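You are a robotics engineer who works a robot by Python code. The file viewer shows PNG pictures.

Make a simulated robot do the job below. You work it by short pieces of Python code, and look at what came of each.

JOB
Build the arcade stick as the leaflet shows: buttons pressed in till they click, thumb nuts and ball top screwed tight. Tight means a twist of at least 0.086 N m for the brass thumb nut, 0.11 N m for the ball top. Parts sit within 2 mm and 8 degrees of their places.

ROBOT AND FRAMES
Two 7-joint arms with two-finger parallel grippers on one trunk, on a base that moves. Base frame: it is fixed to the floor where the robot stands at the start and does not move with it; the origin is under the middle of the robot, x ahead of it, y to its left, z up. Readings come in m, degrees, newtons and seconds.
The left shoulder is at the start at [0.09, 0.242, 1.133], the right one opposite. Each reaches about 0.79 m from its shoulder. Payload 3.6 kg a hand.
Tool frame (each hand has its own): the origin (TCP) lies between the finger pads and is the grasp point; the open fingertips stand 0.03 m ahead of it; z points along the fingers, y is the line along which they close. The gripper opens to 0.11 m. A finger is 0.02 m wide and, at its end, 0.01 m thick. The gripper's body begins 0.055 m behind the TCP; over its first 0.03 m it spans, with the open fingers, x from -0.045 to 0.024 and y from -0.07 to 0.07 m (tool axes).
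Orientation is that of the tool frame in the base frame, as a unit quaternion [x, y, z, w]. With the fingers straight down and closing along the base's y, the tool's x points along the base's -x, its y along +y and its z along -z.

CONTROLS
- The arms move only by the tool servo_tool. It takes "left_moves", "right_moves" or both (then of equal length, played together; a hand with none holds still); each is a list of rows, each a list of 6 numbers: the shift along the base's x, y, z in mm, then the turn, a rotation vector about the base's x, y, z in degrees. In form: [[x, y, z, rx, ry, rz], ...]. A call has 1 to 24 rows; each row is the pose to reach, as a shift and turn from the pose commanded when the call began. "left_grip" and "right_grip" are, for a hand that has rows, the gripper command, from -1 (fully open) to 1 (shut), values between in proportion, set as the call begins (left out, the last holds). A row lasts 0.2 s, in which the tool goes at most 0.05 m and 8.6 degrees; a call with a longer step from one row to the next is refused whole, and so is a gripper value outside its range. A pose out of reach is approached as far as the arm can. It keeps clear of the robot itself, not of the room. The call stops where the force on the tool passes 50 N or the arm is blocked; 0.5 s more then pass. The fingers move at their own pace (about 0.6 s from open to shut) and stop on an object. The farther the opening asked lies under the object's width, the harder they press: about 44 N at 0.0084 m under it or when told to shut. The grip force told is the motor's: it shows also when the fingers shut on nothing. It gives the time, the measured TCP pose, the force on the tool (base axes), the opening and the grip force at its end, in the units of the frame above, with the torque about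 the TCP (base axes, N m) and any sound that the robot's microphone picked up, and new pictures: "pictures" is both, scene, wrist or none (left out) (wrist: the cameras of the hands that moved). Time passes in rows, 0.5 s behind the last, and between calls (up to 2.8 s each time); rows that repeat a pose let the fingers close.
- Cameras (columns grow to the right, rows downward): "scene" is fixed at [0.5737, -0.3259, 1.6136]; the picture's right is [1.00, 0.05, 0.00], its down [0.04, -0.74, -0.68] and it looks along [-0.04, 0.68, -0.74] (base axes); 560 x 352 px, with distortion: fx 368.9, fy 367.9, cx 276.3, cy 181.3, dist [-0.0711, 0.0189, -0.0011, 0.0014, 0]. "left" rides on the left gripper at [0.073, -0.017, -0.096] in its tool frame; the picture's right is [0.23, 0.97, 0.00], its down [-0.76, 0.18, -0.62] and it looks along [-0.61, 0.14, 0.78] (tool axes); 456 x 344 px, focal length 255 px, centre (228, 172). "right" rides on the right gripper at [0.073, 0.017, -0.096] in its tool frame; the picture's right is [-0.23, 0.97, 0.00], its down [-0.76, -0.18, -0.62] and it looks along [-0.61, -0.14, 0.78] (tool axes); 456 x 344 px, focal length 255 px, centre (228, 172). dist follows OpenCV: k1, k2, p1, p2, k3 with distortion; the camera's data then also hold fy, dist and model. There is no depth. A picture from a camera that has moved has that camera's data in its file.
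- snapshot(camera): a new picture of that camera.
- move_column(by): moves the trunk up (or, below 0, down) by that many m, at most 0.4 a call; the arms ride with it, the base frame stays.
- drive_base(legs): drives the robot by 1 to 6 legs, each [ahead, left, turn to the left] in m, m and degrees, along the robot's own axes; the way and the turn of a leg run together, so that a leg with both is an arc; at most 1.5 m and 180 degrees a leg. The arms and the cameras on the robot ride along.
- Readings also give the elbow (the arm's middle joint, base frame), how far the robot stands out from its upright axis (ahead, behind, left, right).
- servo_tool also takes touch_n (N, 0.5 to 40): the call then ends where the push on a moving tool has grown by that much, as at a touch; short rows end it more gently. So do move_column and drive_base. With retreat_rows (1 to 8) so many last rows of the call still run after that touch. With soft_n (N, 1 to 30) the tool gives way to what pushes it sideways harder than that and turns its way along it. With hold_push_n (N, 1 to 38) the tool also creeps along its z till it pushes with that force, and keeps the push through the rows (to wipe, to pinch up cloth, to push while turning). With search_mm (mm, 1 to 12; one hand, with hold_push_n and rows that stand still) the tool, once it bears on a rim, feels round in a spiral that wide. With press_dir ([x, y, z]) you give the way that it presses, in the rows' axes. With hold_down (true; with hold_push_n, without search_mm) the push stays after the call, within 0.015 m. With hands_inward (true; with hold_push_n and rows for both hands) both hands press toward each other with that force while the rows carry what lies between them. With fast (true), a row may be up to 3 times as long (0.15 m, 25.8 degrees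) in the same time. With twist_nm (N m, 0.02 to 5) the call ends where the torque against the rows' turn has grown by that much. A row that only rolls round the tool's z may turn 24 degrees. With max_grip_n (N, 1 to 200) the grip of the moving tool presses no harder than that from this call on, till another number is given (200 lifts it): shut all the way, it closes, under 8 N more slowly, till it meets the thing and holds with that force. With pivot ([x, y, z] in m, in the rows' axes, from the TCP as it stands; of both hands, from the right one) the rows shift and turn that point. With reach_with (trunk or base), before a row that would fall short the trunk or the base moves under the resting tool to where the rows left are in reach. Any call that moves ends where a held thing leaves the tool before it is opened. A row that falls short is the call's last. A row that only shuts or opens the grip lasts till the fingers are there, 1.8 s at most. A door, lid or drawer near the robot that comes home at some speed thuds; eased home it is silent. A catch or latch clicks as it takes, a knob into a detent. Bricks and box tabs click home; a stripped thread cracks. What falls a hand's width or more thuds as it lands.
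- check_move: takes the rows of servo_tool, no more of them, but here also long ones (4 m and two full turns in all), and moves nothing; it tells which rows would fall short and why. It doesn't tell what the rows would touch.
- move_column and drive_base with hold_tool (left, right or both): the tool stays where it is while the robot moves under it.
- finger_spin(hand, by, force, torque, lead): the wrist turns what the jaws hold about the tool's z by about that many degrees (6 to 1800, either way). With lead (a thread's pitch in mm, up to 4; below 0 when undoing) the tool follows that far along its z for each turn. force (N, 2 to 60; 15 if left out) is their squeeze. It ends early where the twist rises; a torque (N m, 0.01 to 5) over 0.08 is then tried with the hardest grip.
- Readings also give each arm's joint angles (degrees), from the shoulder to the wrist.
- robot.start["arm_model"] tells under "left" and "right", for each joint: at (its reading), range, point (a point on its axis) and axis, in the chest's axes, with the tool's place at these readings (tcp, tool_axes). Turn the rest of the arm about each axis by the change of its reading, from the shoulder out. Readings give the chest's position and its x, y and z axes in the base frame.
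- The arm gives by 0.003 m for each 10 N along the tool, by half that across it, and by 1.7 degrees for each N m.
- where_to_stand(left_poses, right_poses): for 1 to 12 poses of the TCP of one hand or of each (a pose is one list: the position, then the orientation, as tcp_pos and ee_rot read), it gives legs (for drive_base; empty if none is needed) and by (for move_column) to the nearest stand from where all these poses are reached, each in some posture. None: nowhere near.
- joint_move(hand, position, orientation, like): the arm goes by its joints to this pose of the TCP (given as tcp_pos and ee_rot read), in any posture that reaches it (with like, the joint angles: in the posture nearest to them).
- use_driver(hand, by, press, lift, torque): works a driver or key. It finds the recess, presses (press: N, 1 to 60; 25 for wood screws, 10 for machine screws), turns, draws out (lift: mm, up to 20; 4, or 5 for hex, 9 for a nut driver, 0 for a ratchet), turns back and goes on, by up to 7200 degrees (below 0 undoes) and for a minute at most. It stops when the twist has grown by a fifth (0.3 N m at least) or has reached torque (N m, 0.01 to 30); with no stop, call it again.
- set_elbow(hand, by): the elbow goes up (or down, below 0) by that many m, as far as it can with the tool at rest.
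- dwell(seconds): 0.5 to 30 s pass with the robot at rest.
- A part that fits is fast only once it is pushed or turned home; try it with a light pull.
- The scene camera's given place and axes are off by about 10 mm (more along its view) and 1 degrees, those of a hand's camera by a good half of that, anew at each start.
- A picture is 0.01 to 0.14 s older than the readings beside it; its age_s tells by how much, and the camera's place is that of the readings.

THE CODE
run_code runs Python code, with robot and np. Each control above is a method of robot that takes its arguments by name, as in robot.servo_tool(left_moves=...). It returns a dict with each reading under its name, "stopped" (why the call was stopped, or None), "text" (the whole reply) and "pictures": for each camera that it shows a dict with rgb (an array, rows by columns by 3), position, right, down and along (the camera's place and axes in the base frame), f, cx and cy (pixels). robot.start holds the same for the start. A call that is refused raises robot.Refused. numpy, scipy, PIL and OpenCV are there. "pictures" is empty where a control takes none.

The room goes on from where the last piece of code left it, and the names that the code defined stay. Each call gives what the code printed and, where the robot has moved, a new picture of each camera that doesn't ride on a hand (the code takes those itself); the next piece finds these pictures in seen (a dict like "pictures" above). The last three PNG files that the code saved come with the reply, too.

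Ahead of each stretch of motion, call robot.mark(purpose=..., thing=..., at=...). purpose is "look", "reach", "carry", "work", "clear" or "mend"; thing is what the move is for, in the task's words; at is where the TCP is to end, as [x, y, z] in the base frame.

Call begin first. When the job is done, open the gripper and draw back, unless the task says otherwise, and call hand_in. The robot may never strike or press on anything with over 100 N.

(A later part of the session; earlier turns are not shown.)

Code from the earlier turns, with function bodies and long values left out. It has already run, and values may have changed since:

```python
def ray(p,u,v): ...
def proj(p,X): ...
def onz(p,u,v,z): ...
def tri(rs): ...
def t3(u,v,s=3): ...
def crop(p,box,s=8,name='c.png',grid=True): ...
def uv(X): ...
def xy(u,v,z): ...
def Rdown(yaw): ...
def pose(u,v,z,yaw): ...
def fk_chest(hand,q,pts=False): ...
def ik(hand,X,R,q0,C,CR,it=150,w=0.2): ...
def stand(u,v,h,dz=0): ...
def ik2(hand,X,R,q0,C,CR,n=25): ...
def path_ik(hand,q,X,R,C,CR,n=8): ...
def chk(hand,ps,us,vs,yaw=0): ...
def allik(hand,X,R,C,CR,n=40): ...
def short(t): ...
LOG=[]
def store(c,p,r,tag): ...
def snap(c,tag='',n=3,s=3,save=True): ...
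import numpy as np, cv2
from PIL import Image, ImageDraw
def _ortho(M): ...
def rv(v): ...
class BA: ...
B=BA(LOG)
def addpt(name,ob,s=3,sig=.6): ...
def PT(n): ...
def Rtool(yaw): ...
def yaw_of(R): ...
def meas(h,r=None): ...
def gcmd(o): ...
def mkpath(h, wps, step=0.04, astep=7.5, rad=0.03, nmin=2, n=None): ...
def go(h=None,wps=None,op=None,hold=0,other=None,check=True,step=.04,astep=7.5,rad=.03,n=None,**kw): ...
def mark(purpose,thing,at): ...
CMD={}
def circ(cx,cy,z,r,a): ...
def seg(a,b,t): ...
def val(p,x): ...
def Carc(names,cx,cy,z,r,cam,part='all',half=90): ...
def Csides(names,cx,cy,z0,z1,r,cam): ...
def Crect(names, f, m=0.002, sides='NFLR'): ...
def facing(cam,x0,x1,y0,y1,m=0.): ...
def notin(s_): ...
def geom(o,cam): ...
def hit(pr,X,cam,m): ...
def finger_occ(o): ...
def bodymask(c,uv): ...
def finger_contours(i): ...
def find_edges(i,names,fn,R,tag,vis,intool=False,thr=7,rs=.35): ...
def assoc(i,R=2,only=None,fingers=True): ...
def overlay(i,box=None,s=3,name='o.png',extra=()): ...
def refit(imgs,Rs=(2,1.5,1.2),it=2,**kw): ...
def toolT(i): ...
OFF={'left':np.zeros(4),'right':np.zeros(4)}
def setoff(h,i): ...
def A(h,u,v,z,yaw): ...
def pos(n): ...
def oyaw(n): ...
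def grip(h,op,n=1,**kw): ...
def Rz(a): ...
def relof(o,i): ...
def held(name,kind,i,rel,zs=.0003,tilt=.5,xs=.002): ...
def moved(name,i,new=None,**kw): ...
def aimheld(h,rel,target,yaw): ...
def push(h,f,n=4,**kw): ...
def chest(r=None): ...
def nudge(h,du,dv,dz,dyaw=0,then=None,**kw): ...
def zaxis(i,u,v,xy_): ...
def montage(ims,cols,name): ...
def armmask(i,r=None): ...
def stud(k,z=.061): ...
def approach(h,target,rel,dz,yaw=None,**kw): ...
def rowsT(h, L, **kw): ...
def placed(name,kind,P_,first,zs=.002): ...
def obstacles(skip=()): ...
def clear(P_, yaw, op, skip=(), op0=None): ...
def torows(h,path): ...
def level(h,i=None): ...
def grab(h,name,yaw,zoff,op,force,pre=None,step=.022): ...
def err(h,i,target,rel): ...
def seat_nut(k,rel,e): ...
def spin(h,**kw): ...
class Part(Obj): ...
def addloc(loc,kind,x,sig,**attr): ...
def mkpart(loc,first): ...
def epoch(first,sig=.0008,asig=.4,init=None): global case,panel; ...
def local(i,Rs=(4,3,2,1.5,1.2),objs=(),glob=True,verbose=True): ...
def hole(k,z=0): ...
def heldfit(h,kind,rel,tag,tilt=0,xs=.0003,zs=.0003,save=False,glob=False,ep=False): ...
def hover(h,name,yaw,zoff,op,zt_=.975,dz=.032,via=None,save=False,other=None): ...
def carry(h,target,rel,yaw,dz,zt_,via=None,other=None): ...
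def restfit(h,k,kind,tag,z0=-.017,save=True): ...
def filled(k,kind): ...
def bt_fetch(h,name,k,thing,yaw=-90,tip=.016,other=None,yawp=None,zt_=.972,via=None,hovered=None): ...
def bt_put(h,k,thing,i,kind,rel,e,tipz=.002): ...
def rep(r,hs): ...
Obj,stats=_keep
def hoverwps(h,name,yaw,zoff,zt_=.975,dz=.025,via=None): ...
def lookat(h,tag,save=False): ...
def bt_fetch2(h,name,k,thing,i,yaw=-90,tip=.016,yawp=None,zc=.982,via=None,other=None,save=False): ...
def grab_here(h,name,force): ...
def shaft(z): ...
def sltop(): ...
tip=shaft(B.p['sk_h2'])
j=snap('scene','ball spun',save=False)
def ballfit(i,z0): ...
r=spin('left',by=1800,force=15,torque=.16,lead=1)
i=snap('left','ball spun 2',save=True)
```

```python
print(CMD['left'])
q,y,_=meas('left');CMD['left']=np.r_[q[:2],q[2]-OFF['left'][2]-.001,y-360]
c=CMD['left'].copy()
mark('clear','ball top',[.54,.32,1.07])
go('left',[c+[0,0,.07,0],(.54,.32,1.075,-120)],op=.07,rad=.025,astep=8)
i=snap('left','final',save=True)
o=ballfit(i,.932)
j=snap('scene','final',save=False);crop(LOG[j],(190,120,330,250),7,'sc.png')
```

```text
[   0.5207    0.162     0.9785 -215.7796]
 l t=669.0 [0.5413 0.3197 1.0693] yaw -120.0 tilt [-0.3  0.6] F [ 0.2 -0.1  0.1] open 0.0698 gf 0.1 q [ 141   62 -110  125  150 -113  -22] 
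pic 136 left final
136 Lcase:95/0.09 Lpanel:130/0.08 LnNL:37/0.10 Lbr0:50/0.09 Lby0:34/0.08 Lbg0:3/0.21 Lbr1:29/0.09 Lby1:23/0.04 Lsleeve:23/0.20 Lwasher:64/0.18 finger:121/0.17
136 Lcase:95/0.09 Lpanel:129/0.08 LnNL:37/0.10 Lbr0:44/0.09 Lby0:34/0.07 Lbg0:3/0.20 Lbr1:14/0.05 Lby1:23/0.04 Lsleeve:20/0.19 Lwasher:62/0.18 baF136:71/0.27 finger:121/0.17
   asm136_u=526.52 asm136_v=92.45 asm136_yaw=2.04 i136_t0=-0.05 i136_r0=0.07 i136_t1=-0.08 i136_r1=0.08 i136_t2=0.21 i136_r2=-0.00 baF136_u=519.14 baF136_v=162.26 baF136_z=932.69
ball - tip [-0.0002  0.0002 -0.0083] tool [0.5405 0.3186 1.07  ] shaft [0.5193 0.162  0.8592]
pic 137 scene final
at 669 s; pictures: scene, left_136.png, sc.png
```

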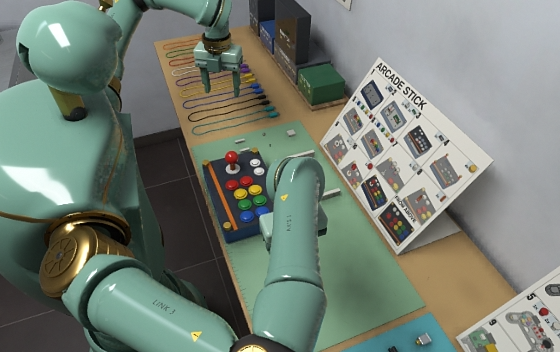

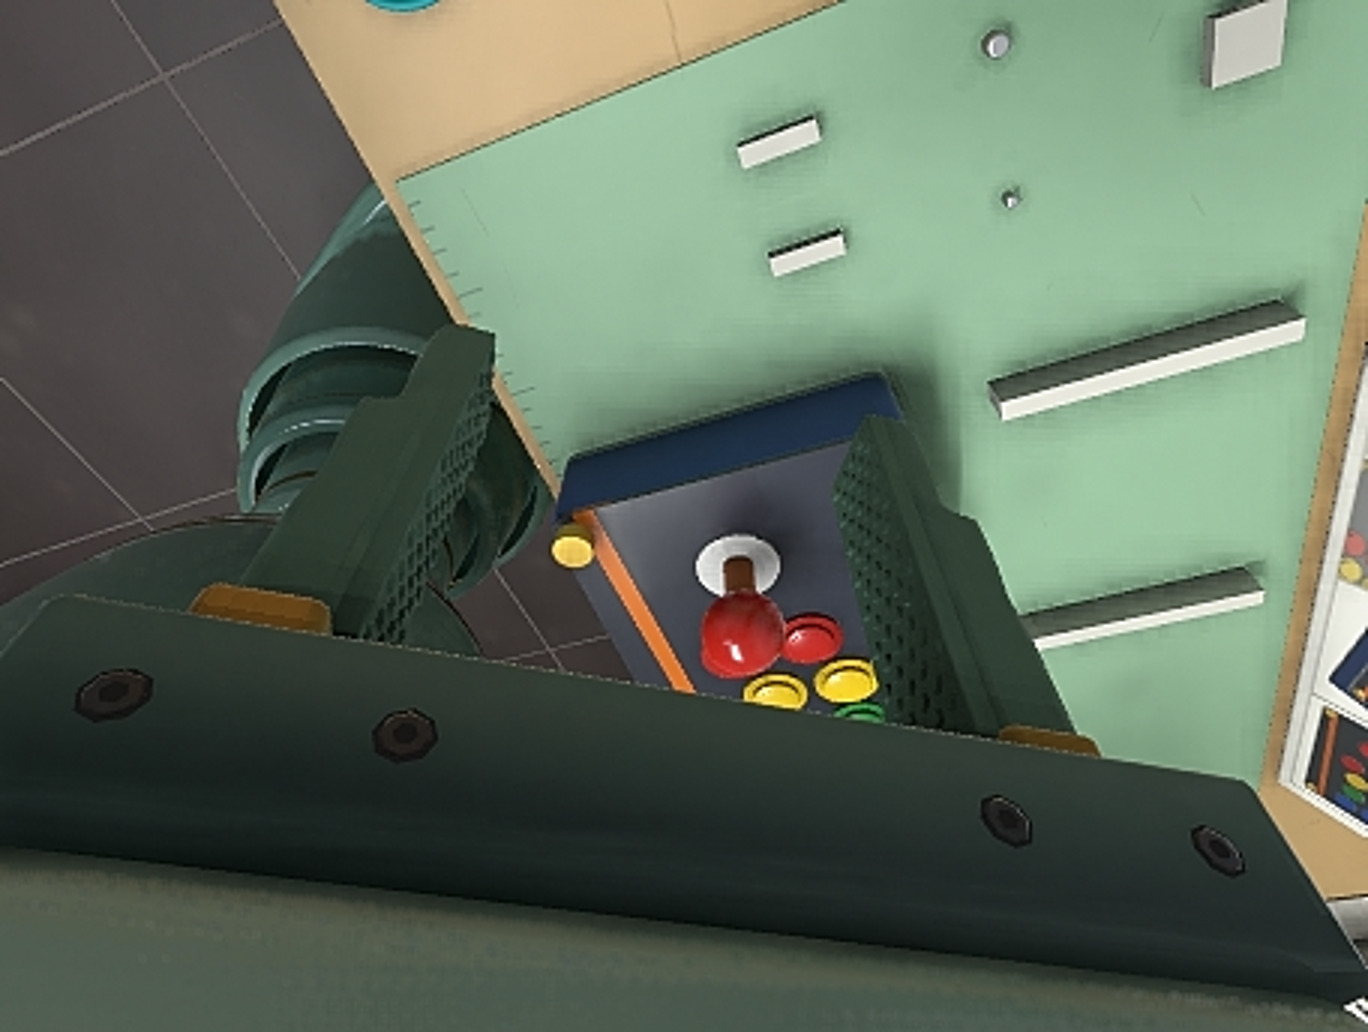

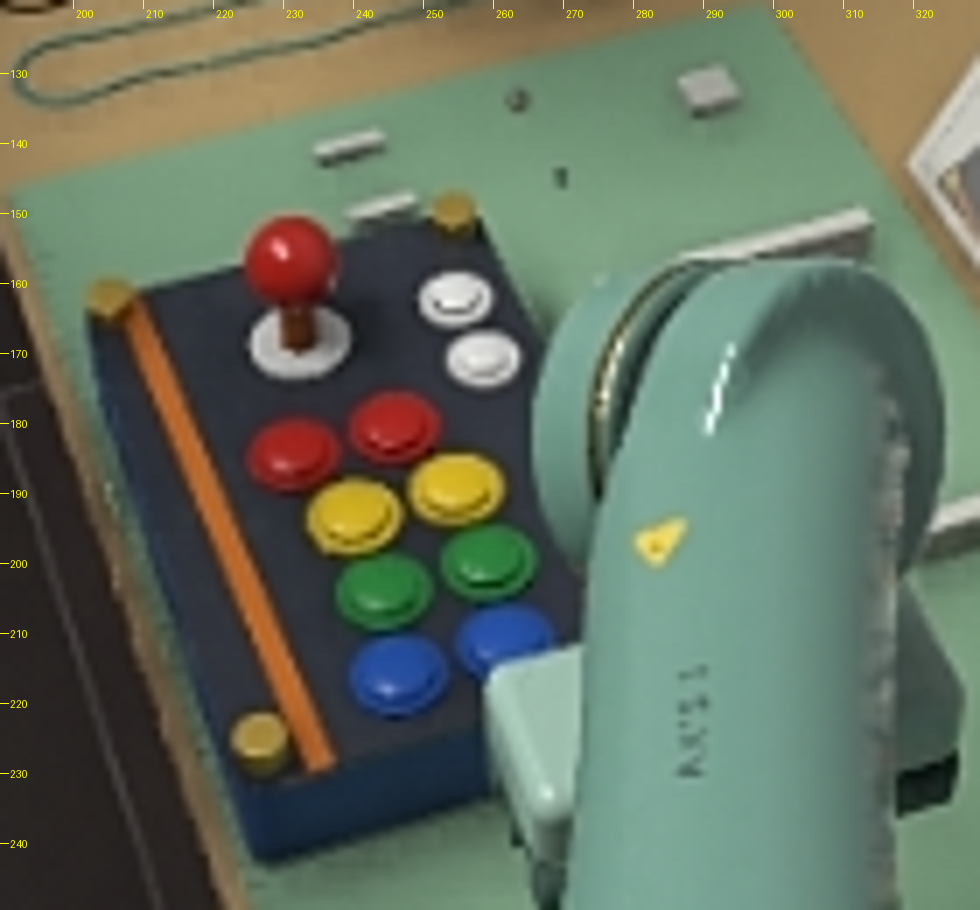

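```python
def rgb(L):
    return L['rgb'] if 'rgb' in L else L['pic']['rgb']
try:
    im=np.array(rgb(LOG[j]))
except Exception as ex:
    print(LOG[j].keys()); im=seen['scene']['rgb']
src_=np.float32([[1138/3,172/3],[1481/3,481/3],[1195/3,766/3],[960/3,430/3]]);Wd,Hd=1500,1060
M_=cv2.getPerspectiveTransform(src_,np.float32([[0,0],[Wd,0],[Wd,Hd],[0,Hd]]))
Image.fromarray(cv2.warpPerspective(im.astype(np.uint8),M_,(Wd,Hd),flags=cv2.INTER_CUBIC)).save('leaf.png')
a=np.array(robot.start['pictures']['scene']['rgb']).astype(np.uint8)
Image.fromarray(np.vstack([a,im.astype(np.uint8)])).resize((1120,1408),Image.LANCZOS).save('cmp.png')
snap('right','final',save=True)
```

```text
pic 138 right final
at 669 s; pictures: leaf.png, cmp.png, right_138.png
```

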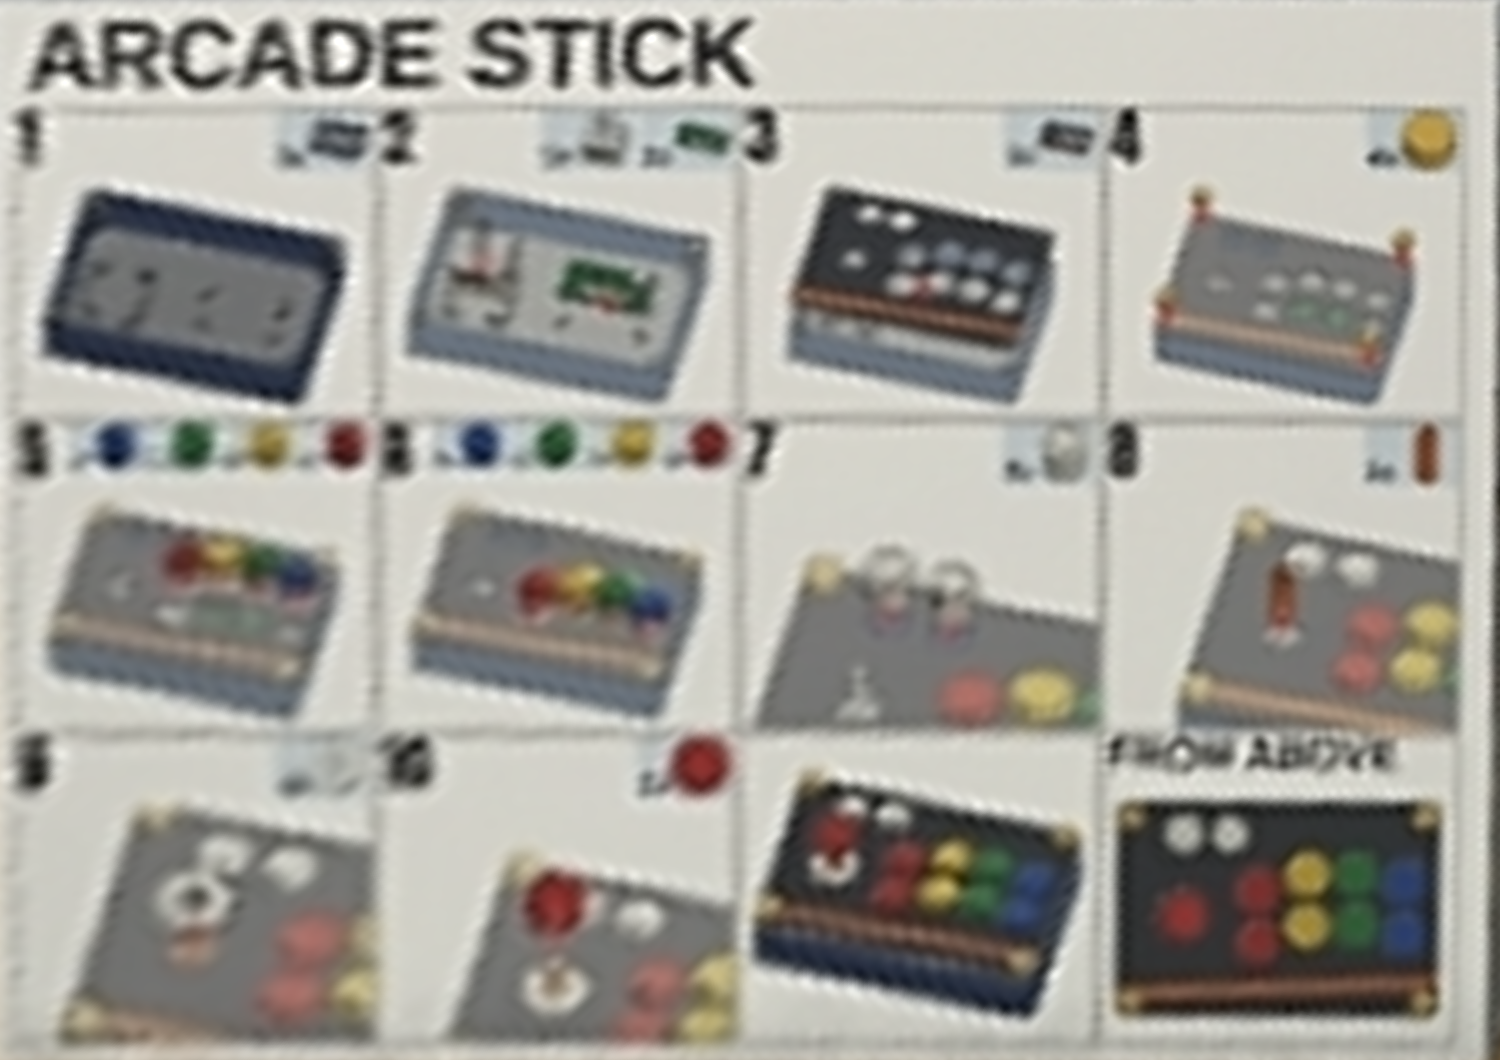

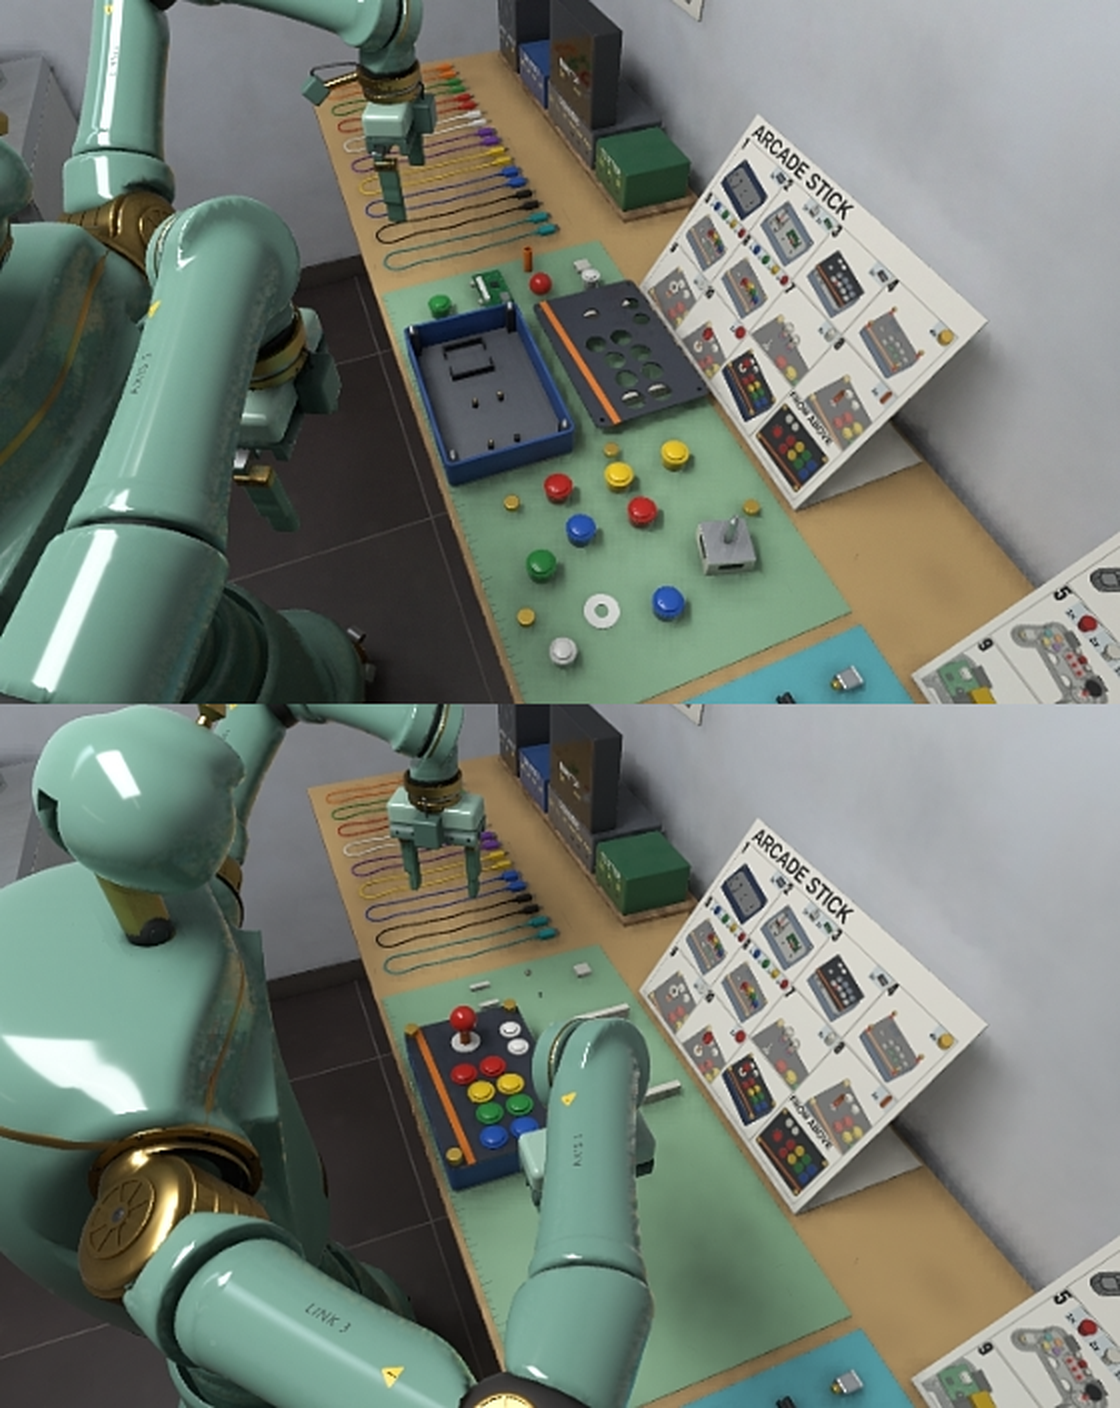

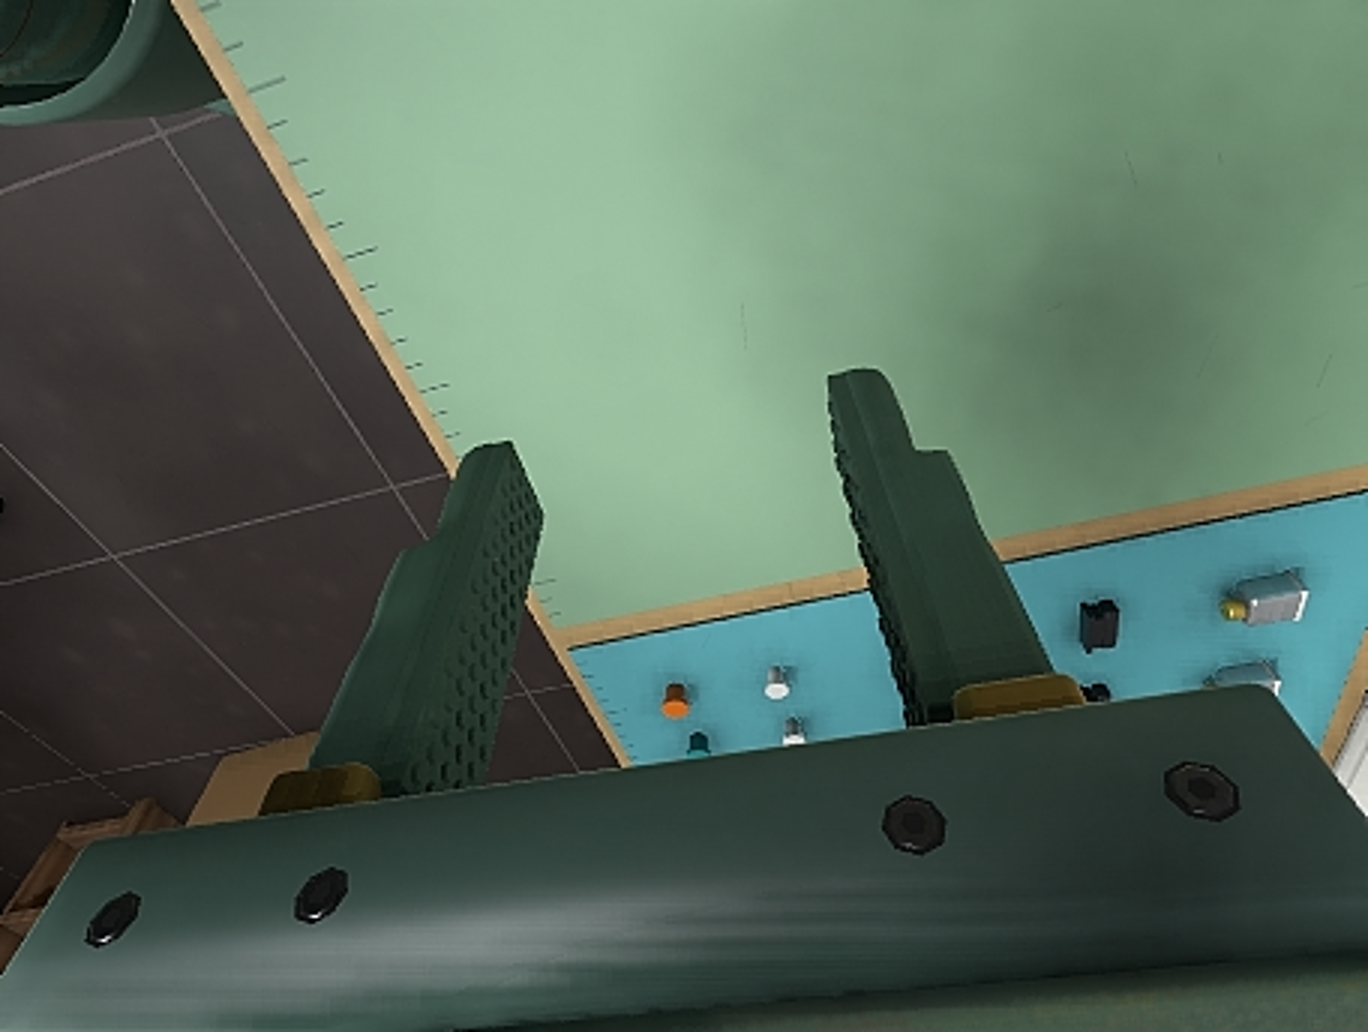

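Request:
hand_in()

```text
Handed in.
```

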